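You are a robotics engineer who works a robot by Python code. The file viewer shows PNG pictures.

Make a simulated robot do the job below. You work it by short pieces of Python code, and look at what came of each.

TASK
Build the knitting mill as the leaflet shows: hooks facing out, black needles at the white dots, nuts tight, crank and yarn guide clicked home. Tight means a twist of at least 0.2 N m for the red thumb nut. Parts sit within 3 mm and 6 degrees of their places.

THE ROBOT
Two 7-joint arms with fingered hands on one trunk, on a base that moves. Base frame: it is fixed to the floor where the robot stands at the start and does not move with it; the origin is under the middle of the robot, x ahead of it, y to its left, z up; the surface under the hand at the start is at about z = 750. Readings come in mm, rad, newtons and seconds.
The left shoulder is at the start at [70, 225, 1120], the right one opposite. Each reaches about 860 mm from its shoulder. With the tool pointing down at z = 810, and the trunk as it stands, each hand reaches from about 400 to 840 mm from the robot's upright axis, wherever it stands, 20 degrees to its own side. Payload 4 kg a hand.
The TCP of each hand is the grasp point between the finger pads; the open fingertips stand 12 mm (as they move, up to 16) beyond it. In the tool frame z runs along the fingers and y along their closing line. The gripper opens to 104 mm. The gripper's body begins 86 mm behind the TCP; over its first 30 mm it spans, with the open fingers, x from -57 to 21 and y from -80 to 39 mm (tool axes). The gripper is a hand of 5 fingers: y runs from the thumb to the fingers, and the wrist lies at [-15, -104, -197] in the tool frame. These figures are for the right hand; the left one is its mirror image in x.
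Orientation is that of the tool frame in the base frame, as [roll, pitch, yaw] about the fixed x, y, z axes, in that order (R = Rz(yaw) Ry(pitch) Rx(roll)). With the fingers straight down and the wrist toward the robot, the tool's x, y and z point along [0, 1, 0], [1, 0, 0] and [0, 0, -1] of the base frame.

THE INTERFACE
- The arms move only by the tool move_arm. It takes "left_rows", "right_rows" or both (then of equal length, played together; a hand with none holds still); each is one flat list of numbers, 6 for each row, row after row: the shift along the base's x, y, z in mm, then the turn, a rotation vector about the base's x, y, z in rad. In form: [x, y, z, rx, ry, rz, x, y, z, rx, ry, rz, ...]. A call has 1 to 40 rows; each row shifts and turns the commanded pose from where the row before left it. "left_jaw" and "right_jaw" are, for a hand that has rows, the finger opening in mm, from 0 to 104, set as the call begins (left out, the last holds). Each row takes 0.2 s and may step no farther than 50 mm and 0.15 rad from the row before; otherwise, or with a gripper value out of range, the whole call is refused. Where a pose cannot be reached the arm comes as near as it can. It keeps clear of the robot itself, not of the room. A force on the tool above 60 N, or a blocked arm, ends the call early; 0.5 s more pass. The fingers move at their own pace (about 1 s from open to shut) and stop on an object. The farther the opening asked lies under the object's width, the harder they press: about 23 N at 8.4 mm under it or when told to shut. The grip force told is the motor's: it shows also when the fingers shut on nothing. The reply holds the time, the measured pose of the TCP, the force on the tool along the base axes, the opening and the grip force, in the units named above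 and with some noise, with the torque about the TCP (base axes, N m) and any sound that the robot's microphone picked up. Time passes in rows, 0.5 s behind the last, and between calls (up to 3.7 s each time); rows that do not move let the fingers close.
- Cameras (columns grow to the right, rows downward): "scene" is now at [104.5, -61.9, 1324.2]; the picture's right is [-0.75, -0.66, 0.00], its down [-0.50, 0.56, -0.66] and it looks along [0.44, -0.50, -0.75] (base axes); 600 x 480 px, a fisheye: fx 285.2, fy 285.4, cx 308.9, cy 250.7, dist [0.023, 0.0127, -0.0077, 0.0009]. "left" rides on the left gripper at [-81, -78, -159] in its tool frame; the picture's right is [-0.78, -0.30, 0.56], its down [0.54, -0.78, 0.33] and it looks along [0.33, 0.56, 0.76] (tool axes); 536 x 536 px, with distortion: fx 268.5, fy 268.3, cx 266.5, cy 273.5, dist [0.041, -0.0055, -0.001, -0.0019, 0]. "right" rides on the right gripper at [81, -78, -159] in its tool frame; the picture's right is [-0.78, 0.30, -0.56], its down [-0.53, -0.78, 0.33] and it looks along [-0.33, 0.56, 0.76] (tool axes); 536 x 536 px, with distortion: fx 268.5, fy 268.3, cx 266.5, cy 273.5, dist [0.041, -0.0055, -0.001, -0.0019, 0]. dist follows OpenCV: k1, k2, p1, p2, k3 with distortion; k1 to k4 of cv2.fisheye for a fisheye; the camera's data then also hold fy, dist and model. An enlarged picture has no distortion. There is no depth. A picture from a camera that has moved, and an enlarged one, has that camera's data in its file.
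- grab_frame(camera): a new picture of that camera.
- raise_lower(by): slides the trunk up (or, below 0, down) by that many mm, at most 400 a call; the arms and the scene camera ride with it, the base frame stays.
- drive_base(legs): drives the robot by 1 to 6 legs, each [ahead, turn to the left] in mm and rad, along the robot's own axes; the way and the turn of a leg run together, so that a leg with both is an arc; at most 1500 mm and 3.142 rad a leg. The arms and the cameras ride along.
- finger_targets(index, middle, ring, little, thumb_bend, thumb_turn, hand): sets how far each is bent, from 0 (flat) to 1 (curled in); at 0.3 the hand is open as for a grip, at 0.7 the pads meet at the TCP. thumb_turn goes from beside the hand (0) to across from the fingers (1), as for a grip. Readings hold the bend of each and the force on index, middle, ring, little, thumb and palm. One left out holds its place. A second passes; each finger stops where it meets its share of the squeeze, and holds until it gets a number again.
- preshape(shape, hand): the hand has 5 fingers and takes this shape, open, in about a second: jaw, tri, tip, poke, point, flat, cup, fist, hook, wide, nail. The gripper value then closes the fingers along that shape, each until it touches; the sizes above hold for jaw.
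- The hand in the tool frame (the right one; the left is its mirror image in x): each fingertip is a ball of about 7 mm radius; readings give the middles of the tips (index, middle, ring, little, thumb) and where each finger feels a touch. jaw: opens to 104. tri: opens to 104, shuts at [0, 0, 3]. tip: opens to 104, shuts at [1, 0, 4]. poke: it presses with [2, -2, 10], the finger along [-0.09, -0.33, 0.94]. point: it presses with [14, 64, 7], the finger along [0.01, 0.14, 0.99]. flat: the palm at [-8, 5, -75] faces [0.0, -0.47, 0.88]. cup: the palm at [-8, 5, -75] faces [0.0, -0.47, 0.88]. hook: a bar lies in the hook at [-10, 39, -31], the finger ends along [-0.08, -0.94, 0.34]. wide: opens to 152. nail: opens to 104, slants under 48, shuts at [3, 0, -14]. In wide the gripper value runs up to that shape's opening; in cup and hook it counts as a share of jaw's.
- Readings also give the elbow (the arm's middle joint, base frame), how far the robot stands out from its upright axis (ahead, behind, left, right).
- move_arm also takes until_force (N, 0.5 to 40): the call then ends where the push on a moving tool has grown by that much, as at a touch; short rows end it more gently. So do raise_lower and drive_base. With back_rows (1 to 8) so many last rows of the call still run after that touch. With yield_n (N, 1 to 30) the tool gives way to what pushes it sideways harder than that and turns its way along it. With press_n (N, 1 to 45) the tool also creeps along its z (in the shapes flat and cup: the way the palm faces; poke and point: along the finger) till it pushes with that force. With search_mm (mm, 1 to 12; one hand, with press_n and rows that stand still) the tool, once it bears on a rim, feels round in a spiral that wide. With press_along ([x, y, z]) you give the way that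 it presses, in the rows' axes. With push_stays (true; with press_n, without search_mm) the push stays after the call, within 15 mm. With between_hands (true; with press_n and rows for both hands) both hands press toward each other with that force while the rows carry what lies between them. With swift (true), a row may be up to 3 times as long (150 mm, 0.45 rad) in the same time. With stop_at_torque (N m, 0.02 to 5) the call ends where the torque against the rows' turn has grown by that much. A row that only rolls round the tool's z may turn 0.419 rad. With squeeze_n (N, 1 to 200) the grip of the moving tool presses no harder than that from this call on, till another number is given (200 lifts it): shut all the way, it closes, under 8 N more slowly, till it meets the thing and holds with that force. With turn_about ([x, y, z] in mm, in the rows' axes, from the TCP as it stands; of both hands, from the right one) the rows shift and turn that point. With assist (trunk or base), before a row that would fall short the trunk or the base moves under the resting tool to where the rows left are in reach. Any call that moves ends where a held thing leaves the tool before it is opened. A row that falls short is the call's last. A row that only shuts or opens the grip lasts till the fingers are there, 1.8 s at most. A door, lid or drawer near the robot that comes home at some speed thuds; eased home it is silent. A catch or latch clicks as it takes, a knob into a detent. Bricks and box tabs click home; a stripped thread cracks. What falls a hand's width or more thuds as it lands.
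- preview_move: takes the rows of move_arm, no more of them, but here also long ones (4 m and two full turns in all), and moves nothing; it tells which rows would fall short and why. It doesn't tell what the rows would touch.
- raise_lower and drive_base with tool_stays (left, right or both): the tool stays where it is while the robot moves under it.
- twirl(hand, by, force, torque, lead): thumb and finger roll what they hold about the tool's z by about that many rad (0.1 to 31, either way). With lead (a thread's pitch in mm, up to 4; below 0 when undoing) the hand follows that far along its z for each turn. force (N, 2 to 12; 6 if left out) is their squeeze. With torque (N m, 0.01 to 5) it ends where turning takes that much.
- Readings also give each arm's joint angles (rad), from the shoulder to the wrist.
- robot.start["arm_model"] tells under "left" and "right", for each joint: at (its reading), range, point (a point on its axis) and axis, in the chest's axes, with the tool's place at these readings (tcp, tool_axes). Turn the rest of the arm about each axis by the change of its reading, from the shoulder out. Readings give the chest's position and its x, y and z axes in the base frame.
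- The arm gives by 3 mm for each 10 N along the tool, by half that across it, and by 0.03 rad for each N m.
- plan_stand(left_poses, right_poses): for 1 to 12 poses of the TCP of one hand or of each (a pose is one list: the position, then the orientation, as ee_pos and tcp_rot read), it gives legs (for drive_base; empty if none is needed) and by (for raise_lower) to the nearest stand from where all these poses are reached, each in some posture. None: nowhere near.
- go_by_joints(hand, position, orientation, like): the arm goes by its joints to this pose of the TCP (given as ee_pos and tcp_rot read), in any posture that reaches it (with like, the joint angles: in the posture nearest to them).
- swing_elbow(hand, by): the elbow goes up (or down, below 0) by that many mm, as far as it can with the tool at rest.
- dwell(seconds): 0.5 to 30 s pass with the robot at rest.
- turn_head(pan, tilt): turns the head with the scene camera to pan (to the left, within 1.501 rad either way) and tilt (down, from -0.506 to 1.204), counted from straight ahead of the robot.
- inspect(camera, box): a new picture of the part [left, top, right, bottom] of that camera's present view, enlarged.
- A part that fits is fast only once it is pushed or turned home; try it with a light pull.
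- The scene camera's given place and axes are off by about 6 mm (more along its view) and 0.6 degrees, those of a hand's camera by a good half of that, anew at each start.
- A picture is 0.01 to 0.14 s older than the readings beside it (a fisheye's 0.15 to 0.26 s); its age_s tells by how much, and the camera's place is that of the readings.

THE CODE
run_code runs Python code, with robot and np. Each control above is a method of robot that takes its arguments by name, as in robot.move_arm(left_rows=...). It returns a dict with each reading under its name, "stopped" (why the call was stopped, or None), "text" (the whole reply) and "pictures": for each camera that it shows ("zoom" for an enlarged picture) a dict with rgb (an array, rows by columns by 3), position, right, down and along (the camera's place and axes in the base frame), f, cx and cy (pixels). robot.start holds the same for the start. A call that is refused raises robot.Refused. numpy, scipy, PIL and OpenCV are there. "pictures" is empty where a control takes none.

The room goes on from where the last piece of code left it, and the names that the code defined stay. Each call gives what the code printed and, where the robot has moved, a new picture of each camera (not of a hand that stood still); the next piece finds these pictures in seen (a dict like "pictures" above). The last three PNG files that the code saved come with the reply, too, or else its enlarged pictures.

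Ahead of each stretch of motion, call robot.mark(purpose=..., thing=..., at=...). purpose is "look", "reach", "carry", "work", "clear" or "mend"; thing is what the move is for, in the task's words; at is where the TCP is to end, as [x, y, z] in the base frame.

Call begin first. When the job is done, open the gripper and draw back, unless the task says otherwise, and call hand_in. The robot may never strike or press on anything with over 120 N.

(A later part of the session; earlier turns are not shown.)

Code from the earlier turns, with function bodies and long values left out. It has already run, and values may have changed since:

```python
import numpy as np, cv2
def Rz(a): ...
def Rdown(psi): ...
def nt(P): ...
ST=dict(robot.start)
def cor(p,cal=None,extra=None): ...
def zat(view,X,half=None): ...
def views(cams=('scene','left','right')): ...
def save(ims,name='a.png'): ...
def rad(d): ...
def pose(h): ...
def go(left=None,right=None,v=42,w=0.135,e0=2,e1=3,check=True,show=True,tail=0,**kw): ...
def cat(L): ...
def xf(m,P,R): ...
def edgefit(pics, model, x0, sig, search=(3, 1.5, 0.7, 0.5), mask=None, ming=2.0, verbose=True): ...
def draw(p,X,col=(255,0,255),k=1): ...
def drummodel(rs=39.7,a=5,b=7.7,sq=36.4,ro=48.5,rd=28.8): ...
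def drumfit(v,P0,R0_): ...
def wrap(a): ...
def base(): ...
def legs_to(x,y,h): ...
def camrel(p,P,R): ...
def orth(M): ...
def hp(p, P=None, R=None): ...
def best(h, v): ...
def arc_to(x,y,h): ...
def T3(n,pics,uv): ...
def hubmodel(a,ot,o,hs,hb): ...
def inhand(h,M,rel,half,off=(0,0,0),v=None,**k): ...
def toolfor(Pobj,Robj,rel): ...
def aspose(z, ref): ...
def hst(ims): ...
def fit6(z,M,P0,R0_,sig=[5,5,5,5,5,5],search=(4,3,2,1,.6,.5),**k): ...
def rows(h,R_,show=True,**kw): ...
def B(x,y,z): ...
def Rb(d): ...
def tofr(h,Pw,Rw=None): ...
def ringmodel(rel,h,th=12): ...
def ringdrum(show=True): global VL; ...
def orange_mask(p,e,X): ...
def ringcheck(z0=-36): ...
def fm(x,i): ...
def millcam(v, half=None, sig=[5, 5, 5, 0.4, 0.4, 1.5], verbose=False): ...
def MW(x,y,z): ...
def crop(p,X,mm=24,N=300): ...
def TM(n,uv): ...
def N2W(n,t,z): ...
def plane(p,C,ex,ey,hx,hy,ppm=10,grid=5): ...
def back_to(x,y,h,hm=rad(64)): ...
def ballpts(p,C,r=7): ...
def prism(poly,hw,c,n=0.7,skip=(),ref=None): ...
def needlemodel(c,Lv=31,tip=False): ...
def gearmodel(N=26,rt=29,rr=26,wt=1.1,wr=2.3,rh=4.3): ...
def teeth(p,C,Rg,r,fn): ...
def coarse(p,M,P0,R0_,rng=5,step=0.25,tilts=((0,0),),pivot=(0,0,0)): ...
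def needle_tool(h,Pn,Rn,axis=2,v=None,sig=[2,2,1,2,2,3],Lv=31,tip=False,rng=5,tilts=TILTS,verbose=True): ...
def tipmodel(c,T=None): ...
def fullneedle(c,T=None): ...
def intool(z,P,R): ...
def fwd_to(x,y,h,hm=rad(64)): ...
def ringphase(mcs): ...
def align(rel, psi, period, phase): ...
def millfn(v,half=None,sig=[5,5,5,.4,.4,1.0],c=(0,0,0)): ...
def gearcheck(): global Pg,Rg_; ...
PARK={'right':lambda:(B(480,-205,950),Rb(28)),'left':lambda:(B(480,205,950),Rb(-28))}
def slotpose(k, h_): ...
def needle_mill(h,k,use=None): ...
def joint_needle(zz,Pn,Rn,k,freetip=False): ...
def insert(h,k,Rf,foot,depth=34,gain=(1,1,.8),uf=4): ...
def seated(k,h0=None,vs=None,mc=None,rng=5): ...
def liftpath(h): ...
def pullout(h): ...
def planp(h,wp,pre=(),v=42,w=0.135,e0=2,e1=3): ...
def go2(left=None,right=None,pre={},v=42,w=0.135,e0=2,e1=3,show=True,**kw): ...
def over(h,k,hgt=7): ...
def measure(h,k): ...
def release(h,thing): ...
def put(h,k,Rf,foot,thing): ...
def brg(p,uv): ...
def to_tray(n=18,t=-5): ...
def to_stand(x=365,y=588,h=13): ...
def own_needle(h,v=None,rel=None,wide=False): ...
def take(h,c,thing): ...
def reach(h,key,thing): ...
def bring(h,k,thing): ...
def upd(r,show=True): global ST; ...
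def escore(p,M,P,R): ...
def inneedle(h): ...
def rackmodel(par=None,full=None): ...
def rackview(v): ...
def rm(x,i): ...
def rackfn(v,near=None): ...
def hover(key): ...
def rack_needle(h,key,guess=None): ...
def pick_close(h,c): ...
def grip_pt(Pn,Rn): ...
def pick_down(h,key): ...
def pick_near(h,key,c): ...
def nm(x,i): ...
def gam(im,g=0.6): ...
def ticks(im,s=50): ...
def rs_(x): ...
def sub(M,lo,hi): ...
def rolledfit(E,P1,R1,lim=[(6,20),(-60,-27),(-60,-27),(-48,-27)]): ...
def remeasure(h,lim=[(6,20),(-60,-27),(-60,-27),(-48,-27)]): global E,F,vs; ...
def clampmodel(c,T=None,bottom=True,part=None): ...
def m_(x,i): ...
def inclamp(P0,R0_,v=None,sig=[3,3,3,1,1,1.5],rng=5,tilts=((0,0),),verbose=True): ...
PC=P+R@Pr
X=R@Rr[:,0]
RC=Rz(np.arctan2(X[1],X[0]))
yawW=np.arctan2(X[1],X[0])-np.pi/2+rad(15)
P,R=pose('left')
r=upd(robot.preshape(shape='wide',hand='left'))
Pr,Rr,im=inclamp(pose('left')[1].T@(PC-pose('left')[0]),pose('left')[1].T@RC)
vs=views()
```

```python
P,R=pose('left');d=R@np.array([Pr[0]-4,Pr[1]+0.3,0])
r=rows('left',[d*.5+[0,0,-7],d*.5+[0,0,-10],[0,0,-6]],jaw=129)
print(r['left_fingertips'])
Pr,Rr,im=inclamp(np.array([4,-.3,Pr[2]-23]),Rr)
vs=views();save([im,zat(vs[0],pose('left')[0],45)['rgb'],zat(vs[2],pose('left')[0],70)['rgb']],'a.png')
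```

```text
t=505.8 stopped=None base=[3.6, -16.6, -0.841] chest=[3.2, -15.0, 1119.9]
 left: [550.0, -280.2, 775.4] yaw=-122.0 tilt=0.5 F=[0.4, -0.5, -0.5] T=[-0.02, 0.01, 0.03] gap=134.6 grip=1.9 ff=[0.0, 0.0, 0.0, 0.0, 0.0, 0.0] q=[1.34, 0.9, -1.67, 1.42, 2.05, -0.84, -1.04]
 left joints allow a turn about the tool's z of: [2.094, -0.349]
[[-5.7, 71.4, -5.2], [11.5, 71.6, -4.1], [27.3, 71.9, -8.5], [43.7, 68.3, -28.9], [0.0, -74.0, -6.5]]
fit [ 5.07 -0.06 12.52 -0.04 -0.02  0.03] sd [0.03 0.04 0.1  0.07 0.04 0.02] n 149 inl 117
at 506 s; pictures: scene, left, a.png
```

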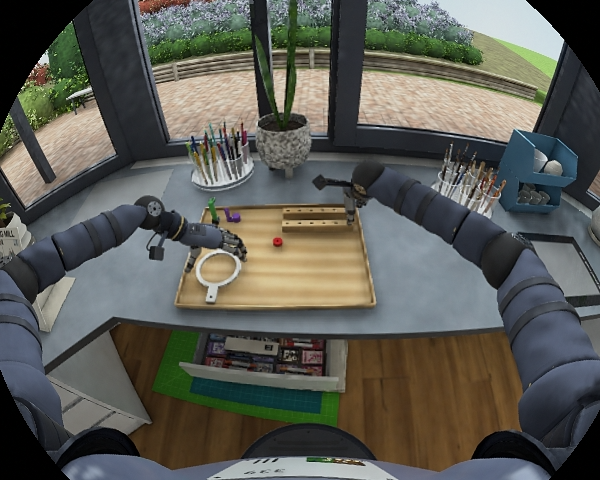

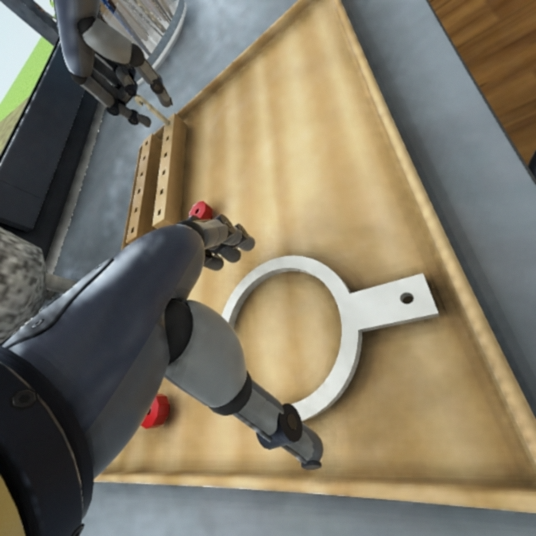

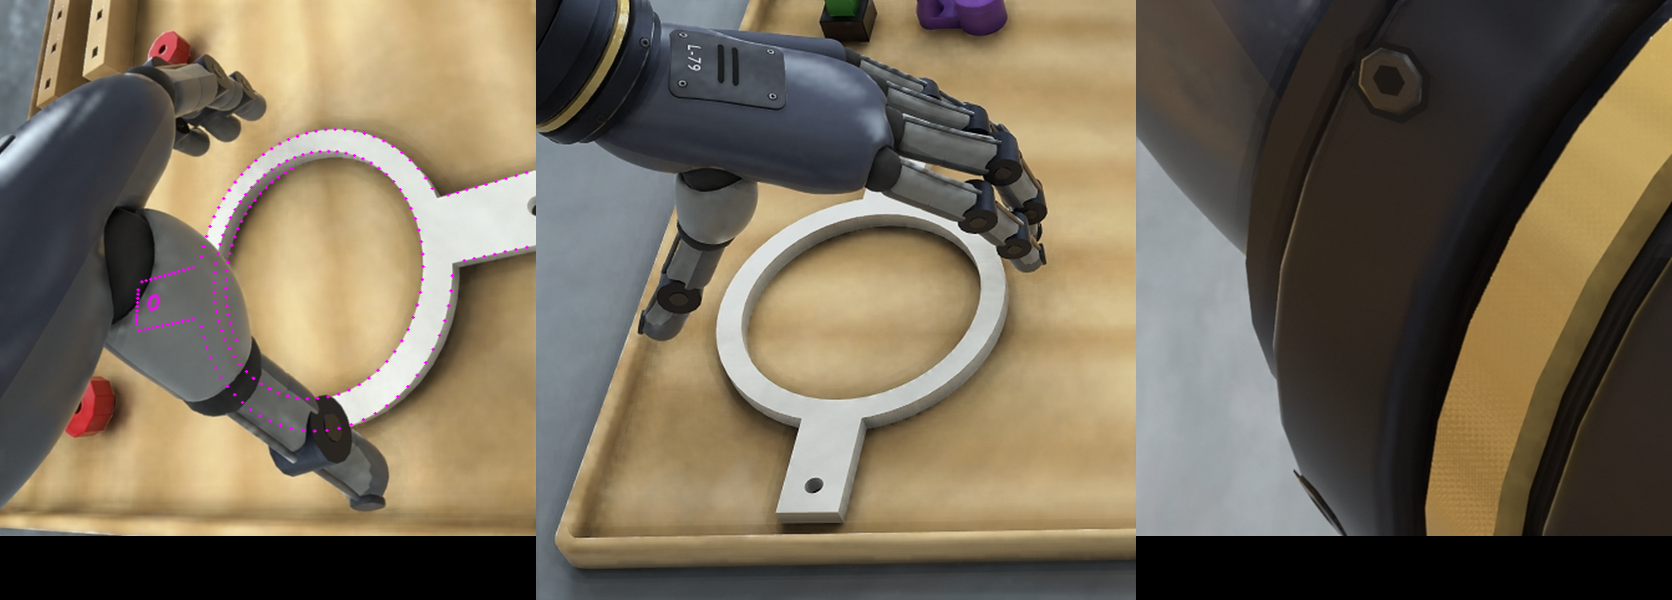

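```python
print(Rr[:,2])
P,R=pose('left');d=R@np.array([Pr[0]-4,Pr[1]+0.8,0]);tl=np.array([0,.012,-1.]);tl/=np.linalg.norm(tl)
rv=R@np.cross(tl,Rr[:,2])*1.0;print(np.degrees(rv))
r=rows('left',[[*(d+[0,0,-4]),*rv],[0,0,-4],[0,0,-3],[0,0,-2],[0,0,-1.5],[0,0,-1.2],[0,0,-1],[0,0,-1],[0,0,-1],[0,0,-1]],jaw=125,until_force=3)
print(P[2]-r['left_ee_pos'][2],r['left_fingertips'],r['left_touch'])
if r['stopped']:
    r=rows('left',[[0,0,0]]*4,jaw=100,squeeze_n=12,press_n=4);print(r['left_fingertips'],r['left_touch'])
Pr,Rr,im=inclamp(np.array([4,-.8,-2.]),Rr);print(Rr[:,2])
vs=views();save([im,zat(vs[0],pose('left')[0],45)['rgb']],'a.png')
```

```text
[ 0.01  0.   -1.  ]
[-0.22  0.68 -0.  ]
NOTE: stopped in row 10 (left hand): the force on the tool changed by as much as was asked; the commanded pose now lies on the row's line, as far along as the tool got
t=508.4 stopped=stopped in row 10 (left hand): the force on the tool changed by as much as was asked; the commanded pose now lies on the row's line, as far along as the tool got base=[3.6, -16.6, -0.841] chest=[3.1, -15.0, 1119.9]
 left: [552.2, -282.7, 758.7] yaw=-122.0 tilt=1.0 F=[-0.6, -0.6, 1.1] T=[0.02, 0.04, 0.0] gap=126.0 grip=0.1 ff=[0.0, 0.4, 0.0, 0.0, 0.4, 0.1] q=[1.29, 0.88, -1.66, 1.37, 2.07, -0.84, -1.09]
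 left joints allow a turn about the tool's z of: [2.094, -0.349] | stopped in row 10 (left hand): the force on the tool changed by as much as was asked; the commanded pose now lies on the row's line, as far along as the tool got
16.699999999999932 [[-6.4, 68.6, -4.4], [10.9, 69.3, -1.9], [26.9, 69.9, -5.9], [43.8, 66.6, -26.7], [-0.9, -69.9, -5.2]] [None, [9.1, 73.4, 5.1], None, None, [-0.7, -70.3, 2.1]]
t=509.6 stopped=None base=[3.6, -16.6, -0.843] chest=[2.6, -16.5, 1119.2]
 left: [551.1, -284.2, 762.8] yaw=-121.9 tilt=1.2 F=[0.5, -1.3, 5.3] T=[-0.06, 0.07, -0.02] gap=107.3 grip=12.1 ff=[11.0, 3.7, 1.6, 0.1, 14.5, 0.0] q=[1.3, 0.88, -1.65, 1.38, 2.07, -0.84, -1.09]
 left joints allow a turn about the tool's z of: [2.094, -0.349]
[[-7.4, 62.2, 0.5], [12.2, 64.3, 1.8], [28.1, 58.7, -0.6], [42.6, 52.7, -16.3], [0.0, -64.7, -1.2]] [[-6.5, 57.0, 2.2], [11.4, 59.1, 1.4], [25.7, 54.2, 2.1], None, [-0.2, -59.3, -1.2]]
fit [ 3.58 -0.94 -0.56  1.03  0.38  0.1 ] sd [0.02 0.02 0.05 0.04 0.04 0.02] n 147 inl 106
[ 0.    0.02 -1.  ]
at 510 s; pictures: scene, left, a.png
```

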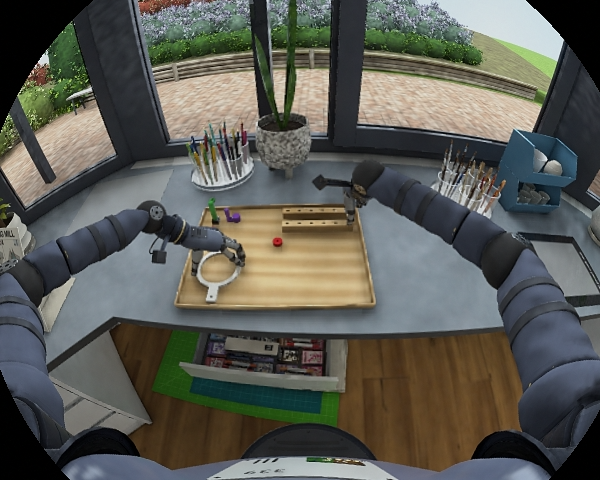

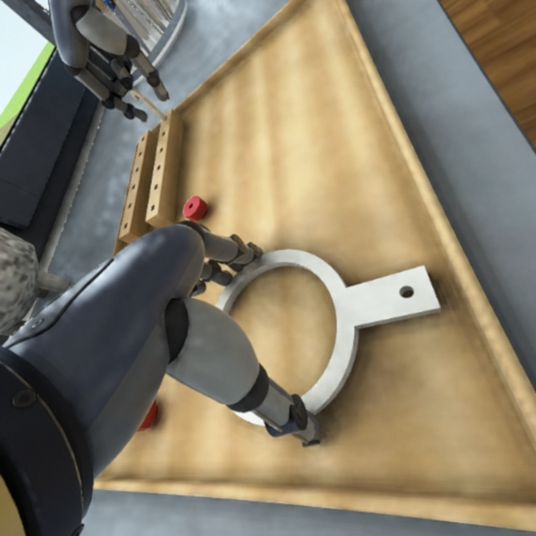

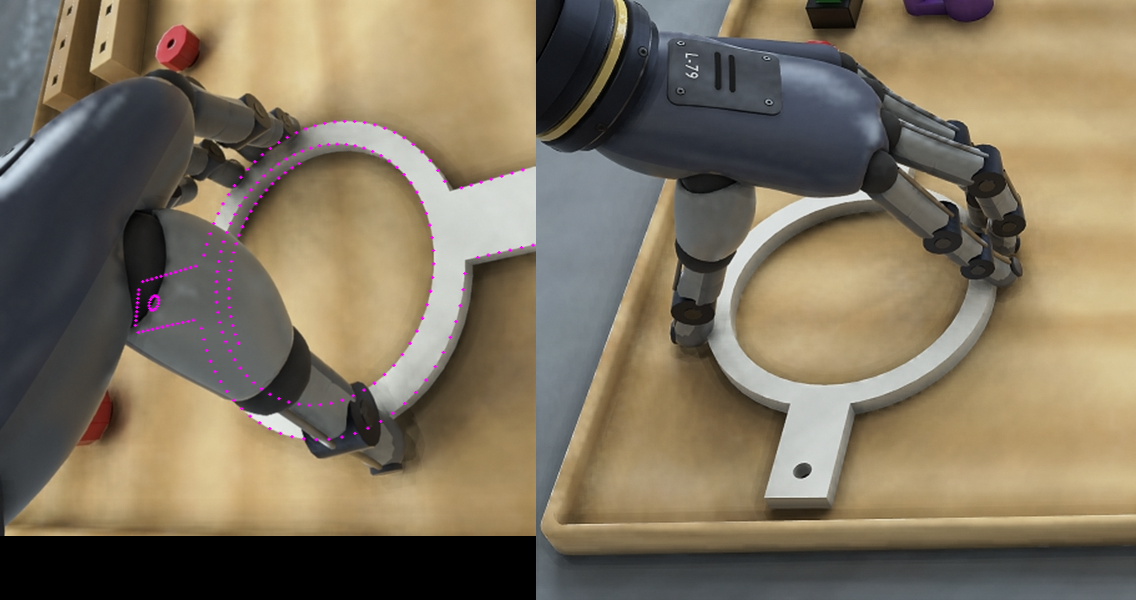

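```python
robot.mark(purpose='carry',thing='white clamp ring',at=PARK['left']()[0].tolist())
r=rows('left',[[0,0,1.5],[0,0,3],[0,0,3.5],[0,0,3]]);print(r['left_fingertips'],r['left_touch'])
Pr,Rr,im=inclamp(Pr,Rr,sig=[3,3,3,2,3,2]);print(Rr[:,2])
vs=views();save([im,zat(vs[0],pose('left')[0],45)['rgb']],'a.png')
```

```text
NOTE: stopped in row 4 (left hand): the held thing left the tool; the commanded pose is now the measured one
t=511.3 stopped=stopped in row 4 (left hand): the held thing left the tool; the commanded pose is now the measured one base=[3.6, -16.6, -0.841] chest=[3.0, -16.5, 1119.2]
 left: [552.6, -281.9, 772.8] yaw=-121.8 tilt=1.0 F=[-0.1, 0.6, 0.4] T=[-0.02, -0.01, 0.01] gap=97.0 grip=0.0 ff=[0.1, 0.0, 0.1, 0.0, 0.0, 0.0] q=[1.31, 0.9, -1.65, 1.4, 2.05, -0.86, -1.07]
 left joints allow a turn about the tool's z of: [2.094, -0.524] | stopped in row 4 (left hand): the held thing left the tool; the commanded pose is now the measured one
Traceback (most recent call last):
  File "code140", line 3, in <module>
    r=rows('left',[[0,0,1.5],[0,0,3],[0,0,3.5],[0,0,3]]);print(r['left_fingertips'],r['left_touch'])
                                                                                    ~^^^^^^^^^^^^^^
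KeyError: 'left_touch'
at 511 s; pictures: scene, left
```

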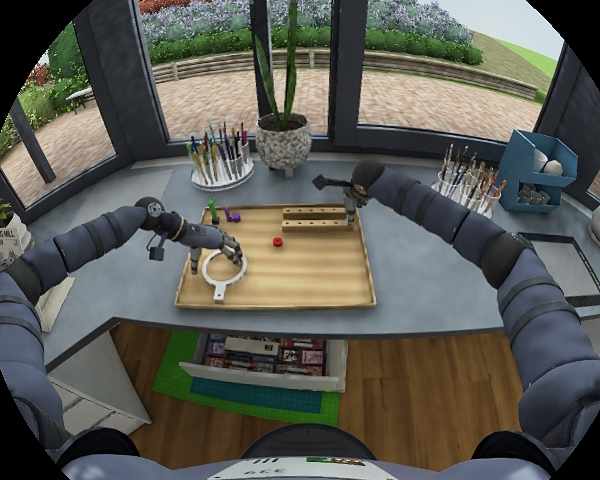

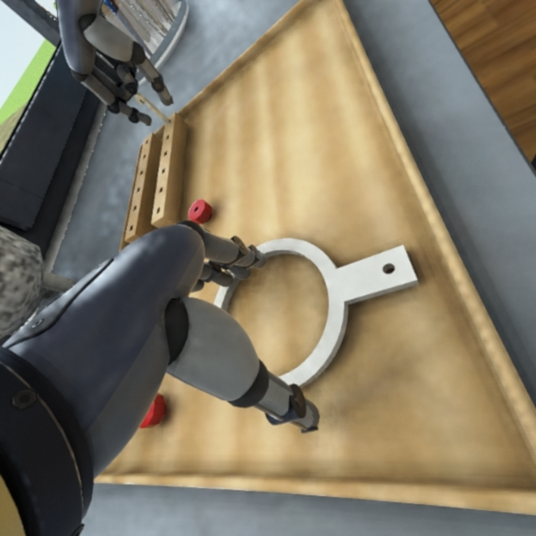

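```python
vs=views();P,R=best('left',vs[1])
Pr,Rr,im=inclamp(np.array([4,16.,9.]),Rr,vs[1],rng=14,sig=[3,3,2,.5,.5,4])
PC=P+R@Pr;X=R@Rr[:,0];RC=Rz(np.arctan2(X[1],X[0]));print(PC,nt(PC),np.degrees(np.arctan2(X[1],X[0])))
z=cor(zat(vs[0],PC,50));save([im,draw(z,xf(clampmodel(RC.T@(z['position']-PC)),PC,RC)[0])],'a.png')
```

```text
fit [ 4.23 17.15  8.48 -0.06  0.09  0.4 ] sd [0.03 0.07 0.12 0.07 0.04 0.03] n 153 inl 97
[ 546.79 -297.7   764.55] [583.4  217.36 764.55] -47.94217810154261
at 511 s; pictures: a.png
```

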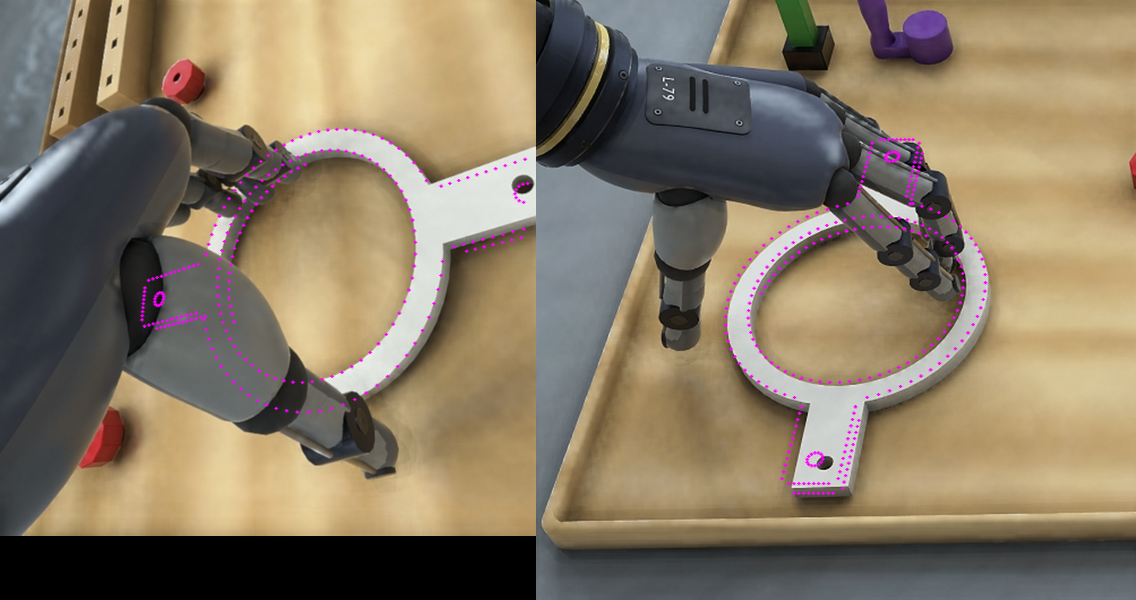

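```python
Pr,Rr,im=inclamp(Pr,Rr@Rz(rad(2.2)),vs[1],rng=2,sig=[3,3,2,.5,.5,4])
PC=P+R@Pr;X=R@Rr[:,0];aC=np.arctan2(X[1],X[0]);RC=Rz(aC);print(PC,nt(PC),np.degrees(aC))
GL=PC+RC@[70,0,0]
robot.mark(purpose='mend',thing='white clamp ring',at=GL.tolist())
P,R=pose('left')
r=go(left=[(P+[0,0,22],None,12),(GL+[0,0,30],Rdown(aC-np.pi/2))],left_jaw=70,v=30,show=False)
r=upd(robot.preshape(shape='nail',hand='left'));print(r['left_fingertips'])
P,R=pose('left');Pr,Rr,im=inclamp(R.T@(PC-P),R.T@RC);print('grip point',Pr+Rr@[70,0,0])
vs=views();save([im,zat(vs[0],pose('left')[0],40)['rgb']],'a.png')
```

```text
fit [ 4.33 17.45  9.02 -0.19  0.04  0.09] sd [0.02 0.04 0.08 0.05 0.03 0.02] n 170 inl 123
[ 546.7  -298.    764.02] [583.57 217.09 764.02] -45.836155238810434
t=513.9 stopped=None base=[3.6, -16.6, -0.841] chest=[2.6, -15.3, 1118.5]
 left: [595.0, -349.7, 794.2] yaw=-136.1 tilt=0.2 F=[-0.4, -0.1, -0.2] T=[0.03, -0.01, -0.01] gap=92.9 grip=0.1 ff=[0.1, 0.1, 0.0, 0.0, 0.0, 0.1] q=[1.34, 0.55, -1.53, 0.79, 2.14, -1.24, -1.46]
 right: [398.2, -622.2, 805.4] yaw=-47.3 tilt=0.4 F=[-0.1, -0.5, 0.8] T=[0.04, 0.03, -0.03] gap=31.4 grip=0.0 ff=[0.0, 0.0, 0.0, 0.0, 0.0, 0.1] q=[1.25, 0.36, -1.36, 1.12, 0.78, -1.07, 0.86]
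[[0.1, 56.1, 2.9], [10.0, -3.9, -46.0], [25.0, -8.1, -49.4], [35.8, -10.2, -55.8], [-0.9, -58.6, 1.9]]
fit [-69.38   0.55  29.14  -0.02   0.01   0.08] sd [0.01 0.01 0.04 0.04 0.03 0.02] n 228 inl 216
grip point [ 0.62  0.3  29.34]
at 515 s; pictures: scene, left, a.png
```

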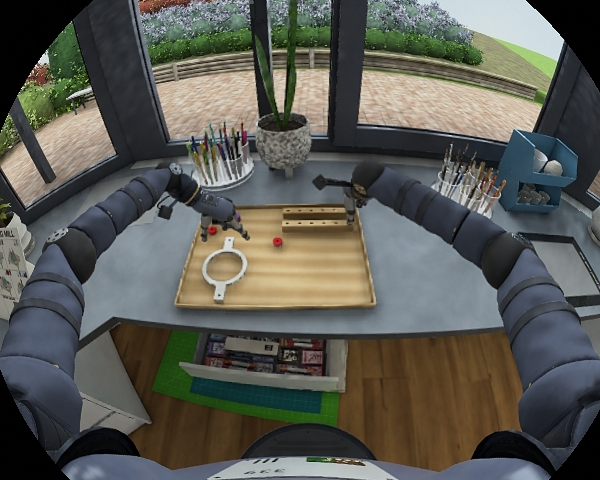

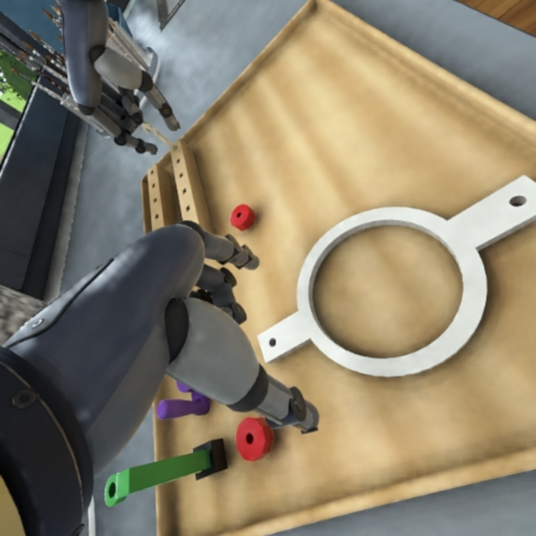

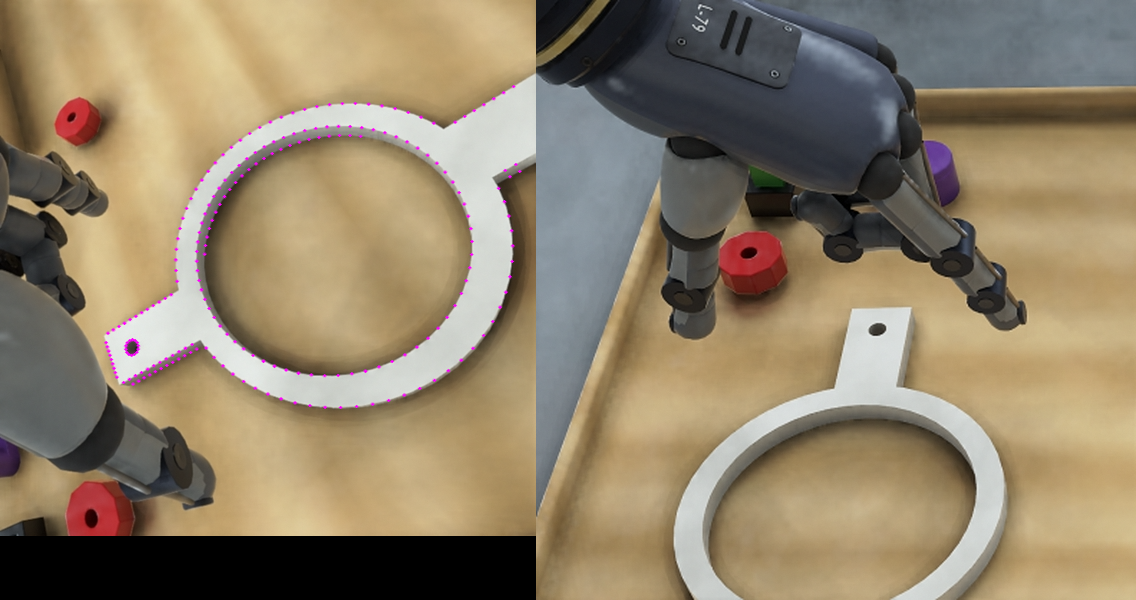

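```python
r=rows('left',[[0,0,-3],[0,0,-4],[0,0,-4],[0,0,-4],[0,0,-3]],jaw=34);print(r['left_fingertips'])
Pr,Rr,im=inclamp(Pr+[0,0,-18],Rr);print('grip point',Pr+Rr@[70,0,0])
vs=views();save([zat(vs[1],pose('left')[0],55)['rgb'],zat(vs[0],pose('left')[0],20)['rgb']],'a.png')
```

```text
t=518.3 stopped=None base=[3.6, -16.6, -0.841] chest=[2.3, -15.7, 1120.1]
 left: [595.1, -350.1, 776.2] yaw=-136.2 tilt=0.2 F=[-0.1, 0.0, -0.3] T=[-0.01, -0.01, 0.02] gap=36.2 grip=0.0 ff=[0.0, 0.0, 0.0, 0.0, 0.1, 0.0] q=[1.32, 0.52, -1.56, 0.75, 2.17, -1.22, -1.5]
 left joints allow a turn about the tool's z of: [0.349, -0.873]
[[-2.0, 22.9, -14.7], [8.9, -4.1, -47.3], [25.3, -6.9, -55.9], [37.0, -8.3, -62.0], [-0.9, -26.4, -15.2]]
fit [-69.27   0.75  11.95  -0.01   0.04  -0.05] sd [0.02 0.01 0.03 0.04 0.03 0.02] n 208 inl 196
grip point [ 0.73  0.43 12.11]
at 518 s; pictures: scene, left, a.png
```

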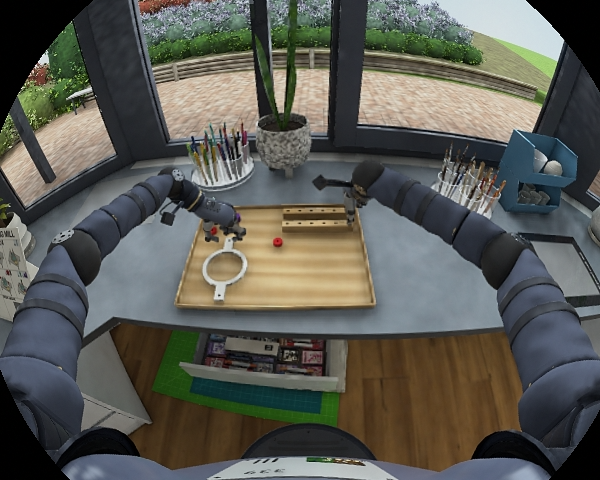

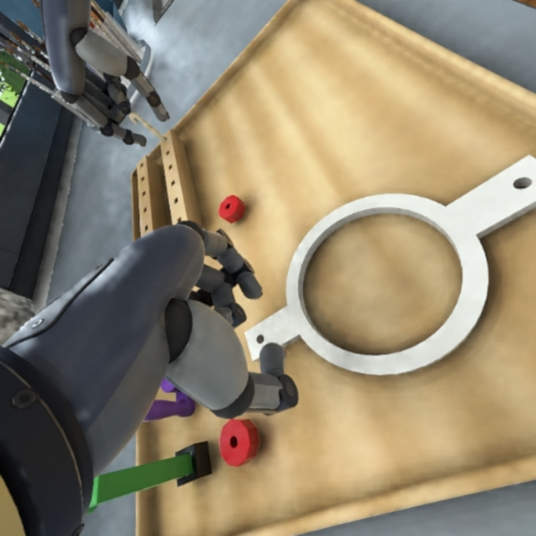

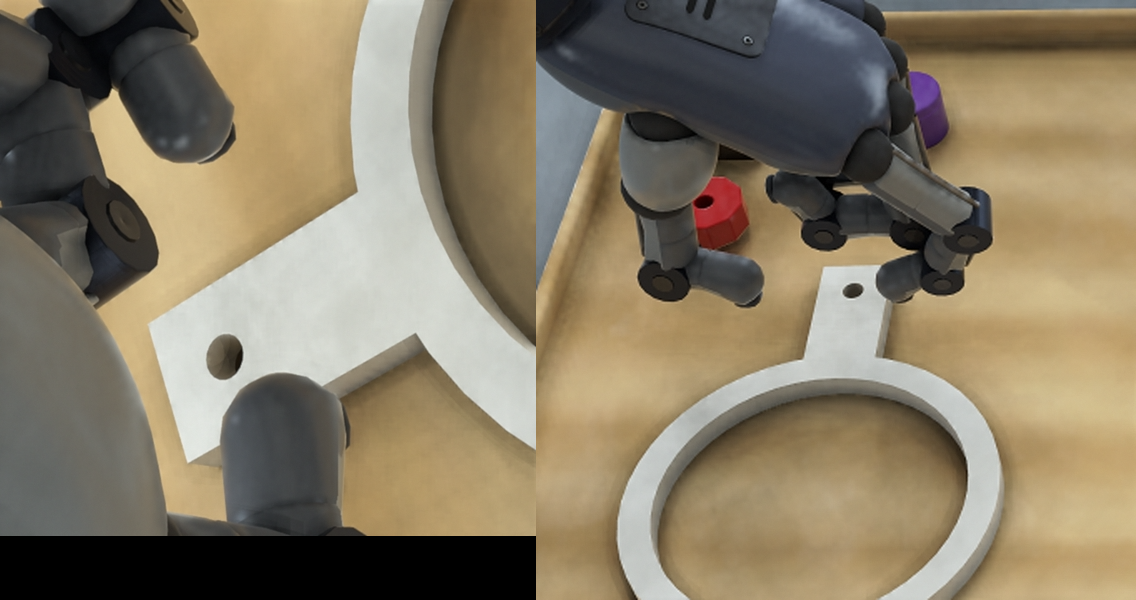

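```python
P,R=pose('left');d=R@np.array([0,2.1,0])
r=rows('left',[d+[0,0,-6],[0,0,-8],[0,0,-6],[0,0,-3],[0,0,-1.5],[0,0,-1.2],[0,0,-1],[0,0,-1],[0,0,-1],[0,0,-1],[0,0,-1],[0,0,-1]],until_force=3)
print(P[2]-r['left_ee_pos'][2],r['left_fingertips'],r.get('left_touch'))
if r['stopped']:
    r=rows('left',[[0,0,0]]*5,jaw=0,squeeze_n=6,press_n=3);print(r['left_fingertips'],r.get('left_touch'))
Pr,Rr,im=inclamp(Pr+[0,-2.1,-27],Rr,sig=[3,3,3,2,3,2]);print('grip point',Pr+Rr@[68,0,0],Rr[:,2])
vs=views();save([im,zat(vs[1],pose('left')[0]+[0,0,10],55)['rgb'],zat(vs[0],pose('left')[0]+[0,0,10],20)['rgb']],'a.png')
```

```text
NOTE: stopped in row 12 (left hand): the force on the tool changed by as much as was asked; the commanded pose now lies on the row's line, as far along as the tool got
t=521.3 stopped=stopped in row 12 (left hand): the force on the tool changed by as much as was asked; the commanded pose now lies on the row's line, as far along as the tool got base=[3.6, -16.6, -0.841] chest=[2.0, -15.3, 1120.1]
 left: [594.2, -350.4, 749.3] yaw=-136.1 tilt=0.2 F=[1.1, 0.8, 1.3] T=[-0.01, 0.04, -0.01] gap=33.5 grip=0.2 ff=[1.5, 0.1, 0.0, 0.1, 0.0, 0.1] q=[1.27, 0.48, -1.54, 0.66, 2.16, -1.22, -1.56]
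 left joints allow a turn about the tool's z of: [0.175, -0.698] | stopped in row 12 (left hand): the force on the tool changed by as much as was asked; the commanded pose now lies on the row's line, as far along as the tool got
26.90000000000009 [[-1.6, 24.1, -14.6], [8.9, -4.1, -47.3], [25.7, -7.2, -55.2], [37.3, -8.1, -61.8], [-0.5, -25.5, -14.9]] [[-5.7, 20.3, -5.5], None, None, None, None]
t=523.7 stopped=None base=[3.6, -16.6, -0.841] chest=[2.0, -15.3, 1120.1]
 left: [594.4, -350.0, 748.9] yaw=-136.1 tilt=0.2 F=[0.6, 0.6, 3.5] T=[-0.03, 0.03, -0.01] gap=19.6 grip=6.1 ff=[7.0, 0.0, 0.1, 0.0, 6.4, 0.0] q=[1.27, 0.48, -1.54, 0.66, 2.16, -1.22, -1.56]
 left joints allow a turn about the tool's z of: [0.175, -0.698]
[[-3.5, 16.0, -13.8], [9.6, -3.0, -59.2], [24.5, -5.7, -65.2], [36.9, -6.0, -70.2], [-2.6, -18.9, -15.2]] [[-2.1, 12.3, -10.9], None, None, None, [-1.8, -13.1, -13.3]]
fit [-70.51  -0.82 -16.07   0.07  -0.09   0.33] sd [0.02 0.01 0.03 0.04 0.04 0.03] n 183 inl 167
grip point [ -2.51  -0.75 -15.81] [ 0. -0. -1.]
at 524 s; pictures: scene, left, a.png
```

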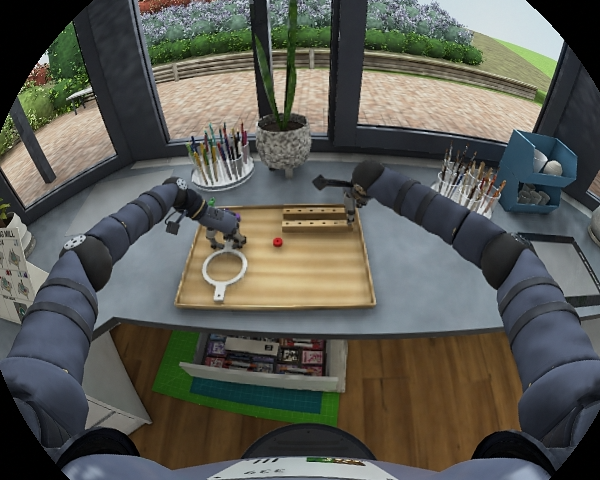

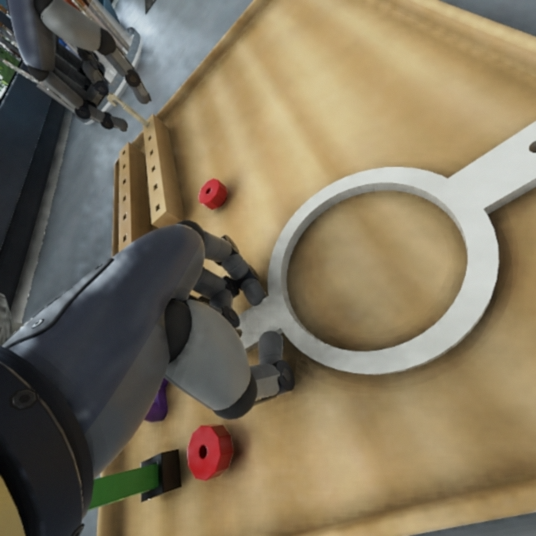

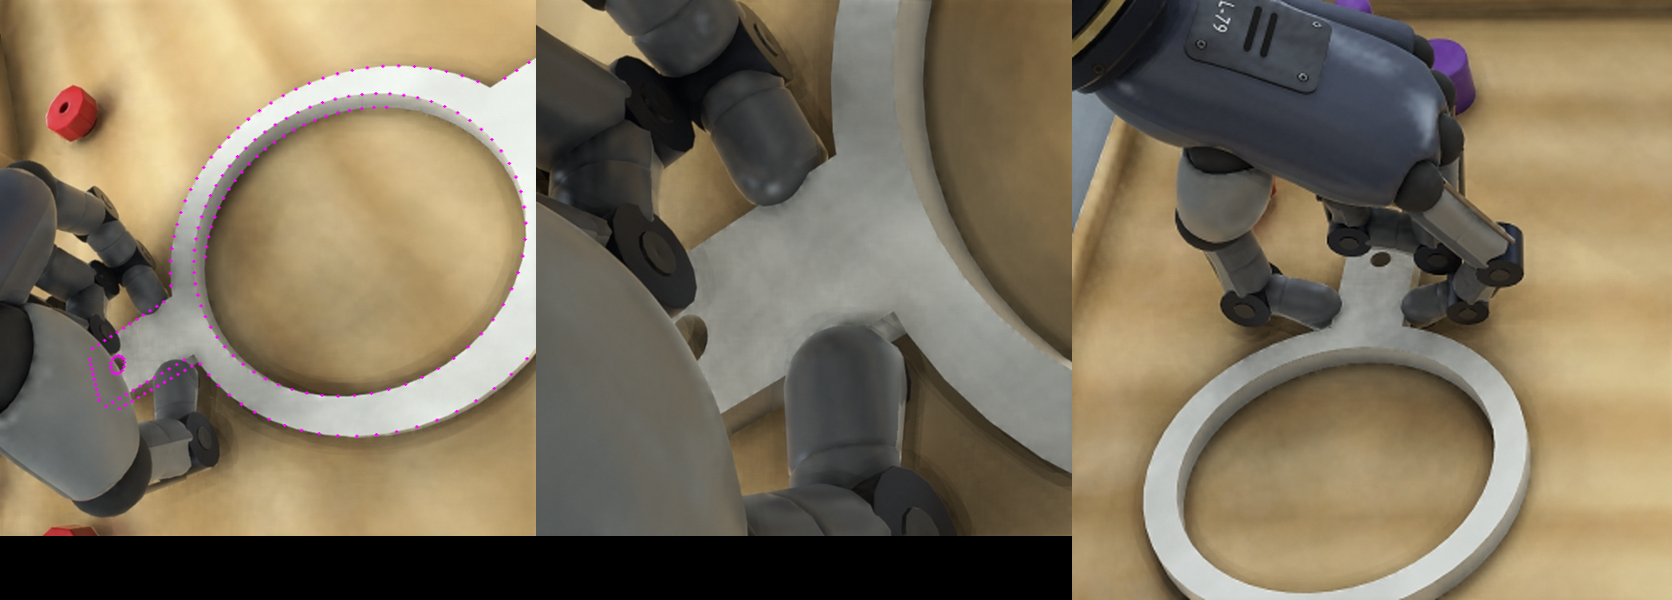

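```python
robot.mark(purpose='carry',thing='white clamp ring',at=PARK['left']()[0].tolist())
r=rows('left',[[0,0,0]]*2,jaw=0,squeeze_n=16,show=False);print(r['left_grip_force'],r['left_finger forces'],r['left_fingertips'],r.get('left_touch'))
r=rows('left',[[0,0,2],[0,0,4],[0,0,3]]);print(r['left_fingertips'],r.get('left_touch'))
Pr,Rr,im=inclamp(Pr,Rr,sig=[3,3,3,2,3,2],tilts=[(0,a) for a in(-3,-2,-1,0,1)]);print('grip point',Pr+Rr@[68,0,0],Rr[:,2])
vs=views();save([im,zat(vs[1],pose('left')[0]+[0,0,10],55)['rgb'],zat(vs[0],pose('left')[0]+RC@[-60,0,10],45)['rgb']],'a.png')
```

```text
15.8 [17.6, 0.1, 0.0, 0.1, 15.1, 0.2] [[-3.5, 16.0, -13.8], [9.6, -3.0, -59.2], [25.1, -4.7, -65.3], [37.3, -5.2, -70.0], [-2.6, -18.9, -15.2]] [[0.3, 11.9, -9.0], None, None, None, [-0.8, -12.8, -10.1]]
t=525.6 stopped=None base=[3.6, -16.6, -0.841] chest=[2.4, -15.6, 1120.1]
 left: [593.8, -348.9, 755.1] yaw=-136.2 tilt=0.2 F=[-0.3, -0.1, -0.6] T=[0.03, -0.02, 0.03] gap=18.5 grip=15.8 ff=[14.2, 0.2, 0.0, 0.0, 14.2, 0.0] q=[1.28, 0.49, -1.54, 0.69, 2.15, -1.22, -1.54]
 left joints allow a turn about the tool's z of: [0.175, -0.873]
[[-3.0, 16.0, -13.1], [9.6, -3.0, -59.2], [24.3, -3.8, -66.1], [37.4, -5.5, -70.4], [-2.6, -18.9, -15.2]] [[0.3, 11.4, -9.9], None, None, None, [-0.7, -12.7, -10.0]]
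fit [-70.68   1.64 -13.43   0.64  -1.01  -1.98] sd [0.02 0.02 0.04 0.04 0.04 0.03] n 181 inl 160
grip point [ -2.75  -0.6  -15.54] [-0.03  0.01 -1.  ]
at 526 s; pictures: scene, left, a.png
```

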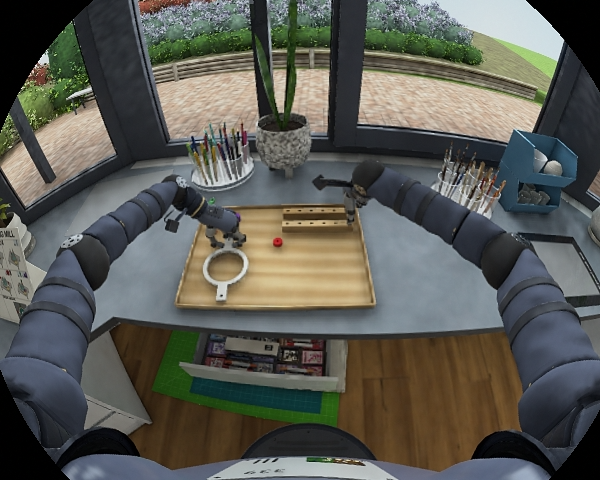

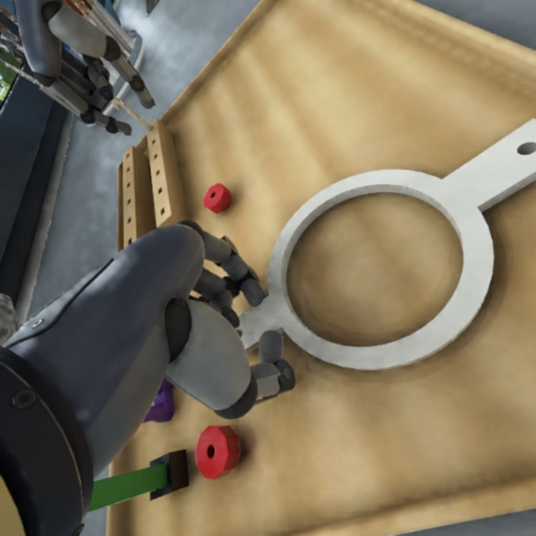

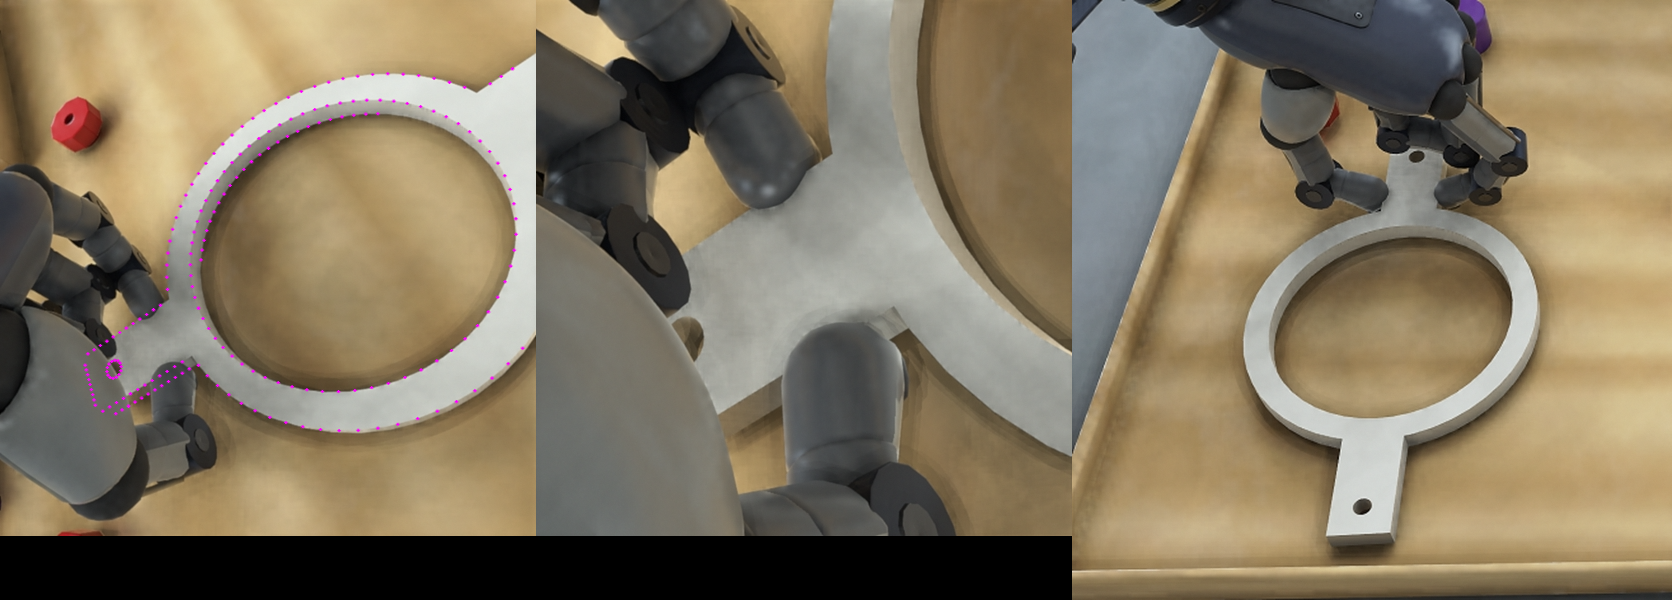

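```python
r=rows('left',[[0,0,1],[0,0,4],[0,0,6],[0,0,5]],jaw=0,squeeze_n=22);print(r['left_fingertips'],r.get('left_touch'))
Pr,Rr,im=inclamp(Pr,Rr,sig=[3,3,3,2,3,2],tilts=[(0,a) for a in(-6,-5,-4,-3,-2,-1,0,1)]);print('grip point',Pr+Rr@[68,0,0],Rr[:,2],np.degrees(np.arcsin(Rr[:2,2])))
vs=views();save([im,zat(vs[1],pose('left')[0]+[0,0,10],55)['rgb'],zat(vs[0],pose('left')[0]+RC@[-60,0,10],45)['rgb']],'a.png')
```

```text
t=526.9 stopped=None base=[3.6, -16.6, -0.841] chest=[2.3, -15.6, 1120.1]
 left: [593.8, -349.3, 771.2] yaw=-136.1 tilt=0.3 F=[0.9, -1.0, 0.3] T=[0.0, 0.0, -0.02] gap=15.4 grip=21.7 ff=[19.3, 0.1, 0.0, 0.0, 19.0, 0.0] q=[1.3, 0.52, -1.53, 0.74, 2.14, -1.23, -1.5]
 left joints allow a turn about the tool's z of: [0.175, -0.873]
[[-2.6, 15.4, -13.5], [9.6, -3.0, -59.2], [24.3, -3.8, -66.1], [37.4, -5.5, -70.4], [-5.4, -18.0, -13.9]] [[-1.5, 11.0, -10.3], None, None, None, [-3.7, -12.5, -10.7]]
fit [-70.56   6.08  -5.84  -1.37  -0.76   0.24] sd [0.02 0.02 0.05 0.05 0.04 0.05] n 175 inl 131
grip point [ -3.09   4.   -14.09] [-0.12 -0.01 -0.99] [-6.99 -0.58]
at 527 s; pictures: scene, left, a.png
```

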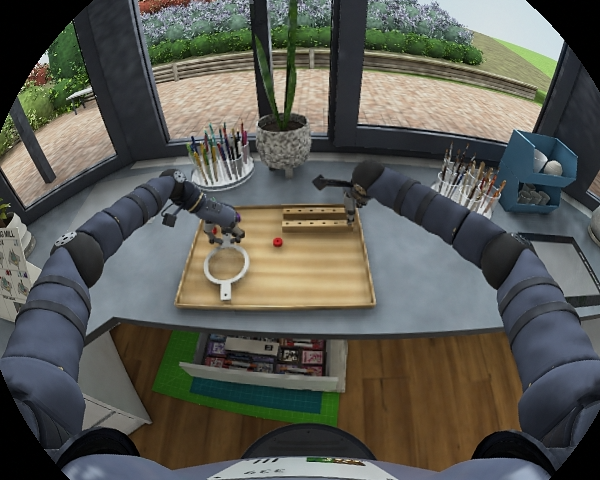

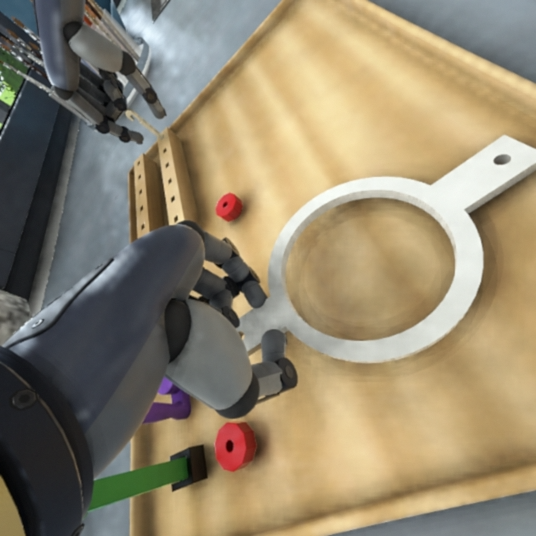

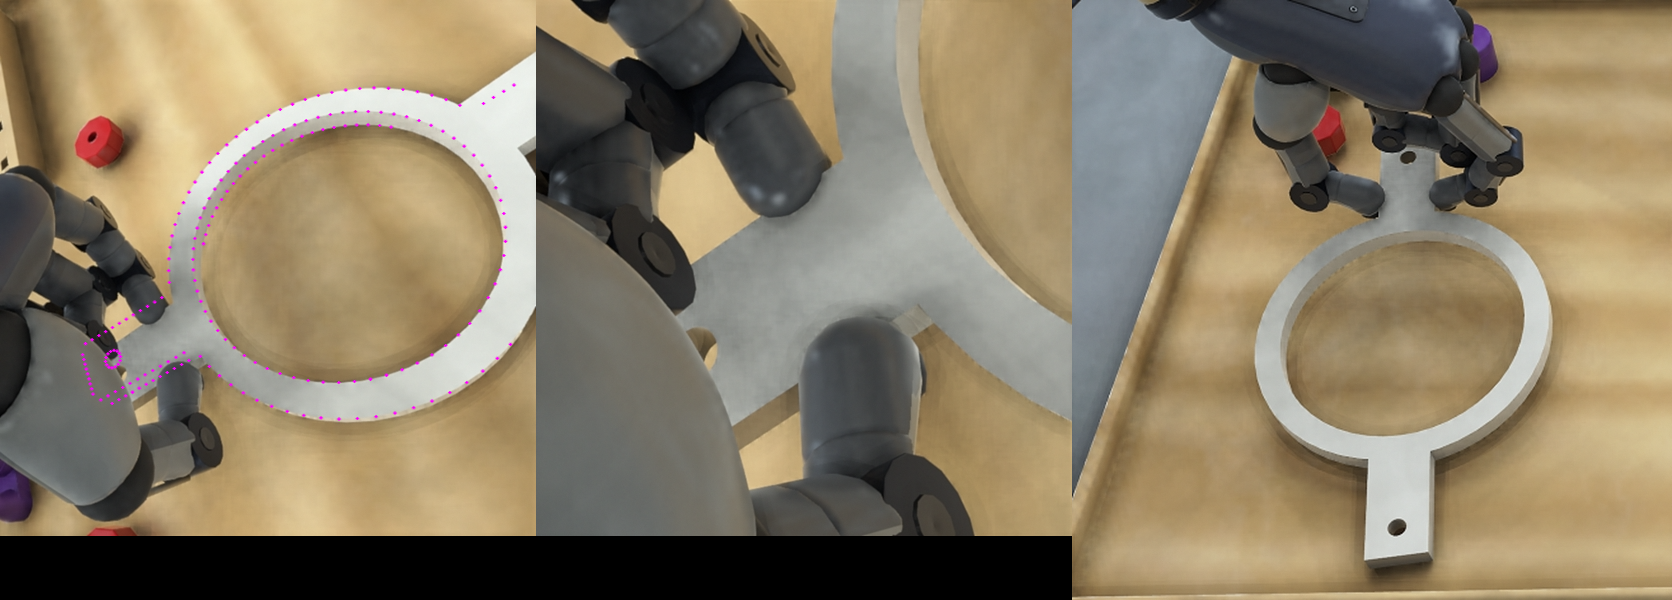

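```python
print(ST['left_bend'],ST['left_shape'])
Pr,Rr,im=inclamp(Pr,Rr@Rz(rad(3.5)),vs[1],sig=[3,3,3,2,3,4],rng=2);print('grip point',Pr+Rr@[68,0,0],'ear end',Pr+Rr@[101.5,0,0],np.degrees(np.arcsin(Rr[:2,2])),np.degrees(np.arctan2(Rr[1,0],Rr[0,0])))
P,R=pose('left');print('near ear bottom z',(P+R@(Pr+Rr@[-101.5,0,-7.9]))[2])
zr=cor(zat(vs[2],P,50))
save([im,zat(vs[0],P+RC@[10,0,25],14)['rgb']],'a.png')
print(robot.start['text'][:3000])
```

```text
[0.73, 1.0, 1.0, 1.0, 0.5, 1.0] nail
fit [-70.56   6.03  -5.92  -0.     0.    -0.87] sd [0.02 0.02 0.04 0.04 0.04 0.03] n 187 inl 157
grip point [ -3.45  -1.22 -14.1 ] ear end [ 29.61  -4.79 -18.13] [-7.   -0.48] -6.166022035197677
near ear bottom z 756.4727608005105
time_s: 0.0
left_ee_pos: [498.9, -101.6, 1040.5]
left_tcp_rot: [-3.141, -0.001, 1.573]
left_ft_force: [0.0, 0.0, 0.0]
left_wrist_torque: [0.02, 0.02, -0.01]
left_finger_gap: 103.5
left_grip_force: 0.0
left_shape: jaw
left_bend: [0.3, 0.3, 0.3, 0.3, 0.3, 0.97]
left_finger forces: [0.0, 0.0, 0.0, 0.0, 0.1, 0.0]
left_fingertips: [[-6.6, 58.5, 3.2], [11.4, 59.0, 4.3], [27.5, 60.3, -0.1], [42.8, 56.5, -18.7], [-0.1, -58.6, 2.5]]
left_joint angles: [1.883, 0.058, -1.531, 1.646, -1.901, 1.614, -1.566]
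left_elbow: [383.6, 222.8, 1222.2]
right_ee_pos: [379.6, -440.7, 945.2]
right_tcp_rot: [-3.14, -0.001, 1.572]
right_ft_force: [0.7, 0.3, 1.0]
right_wrist_torque: [0.02, 0.01, -0.03]
right_finger_gap: 103.6
right_grip_force: 0.1
right_shape: jaw
right_bend: [0.3, 0.3, 0.3, 0.3, 0.3, 0.97]
right_finger forces: [0.0, 0.0, 0.1, 0.1, 0.0, 0.1]
right_fingertips: [[5.7, 58.6, 3.0], [-10.6, 59.6, 3.8], [-28.6, 59.5, -0.3], [-43.3, 57.1, -18.9], [0.7, -58.6, 1.5]]
right_joint angles: [-0.007, 2.557, -0.717, 2.26, 1.075, 0.079, 1.178]
right_elbow: [84.6, -417.8, 1386.8]
trunk travel left (down, up): [-615.0, 325.0]
robot x, y, heading: [1.3, 1.3, -0.005]
stands out: [575.0, 270.0, 308.0, 505.0]
chest position: [-0.1, -0.7, 1118.9]
chest axes: [[1.0, 0.0, -0.0002], [0.0, 1.0, 0.0002], [0.0002, -0.0002, 1.0]]
head pan, tilt: [-0.848, 0.848]
at 527 s; pictures: a.png
```

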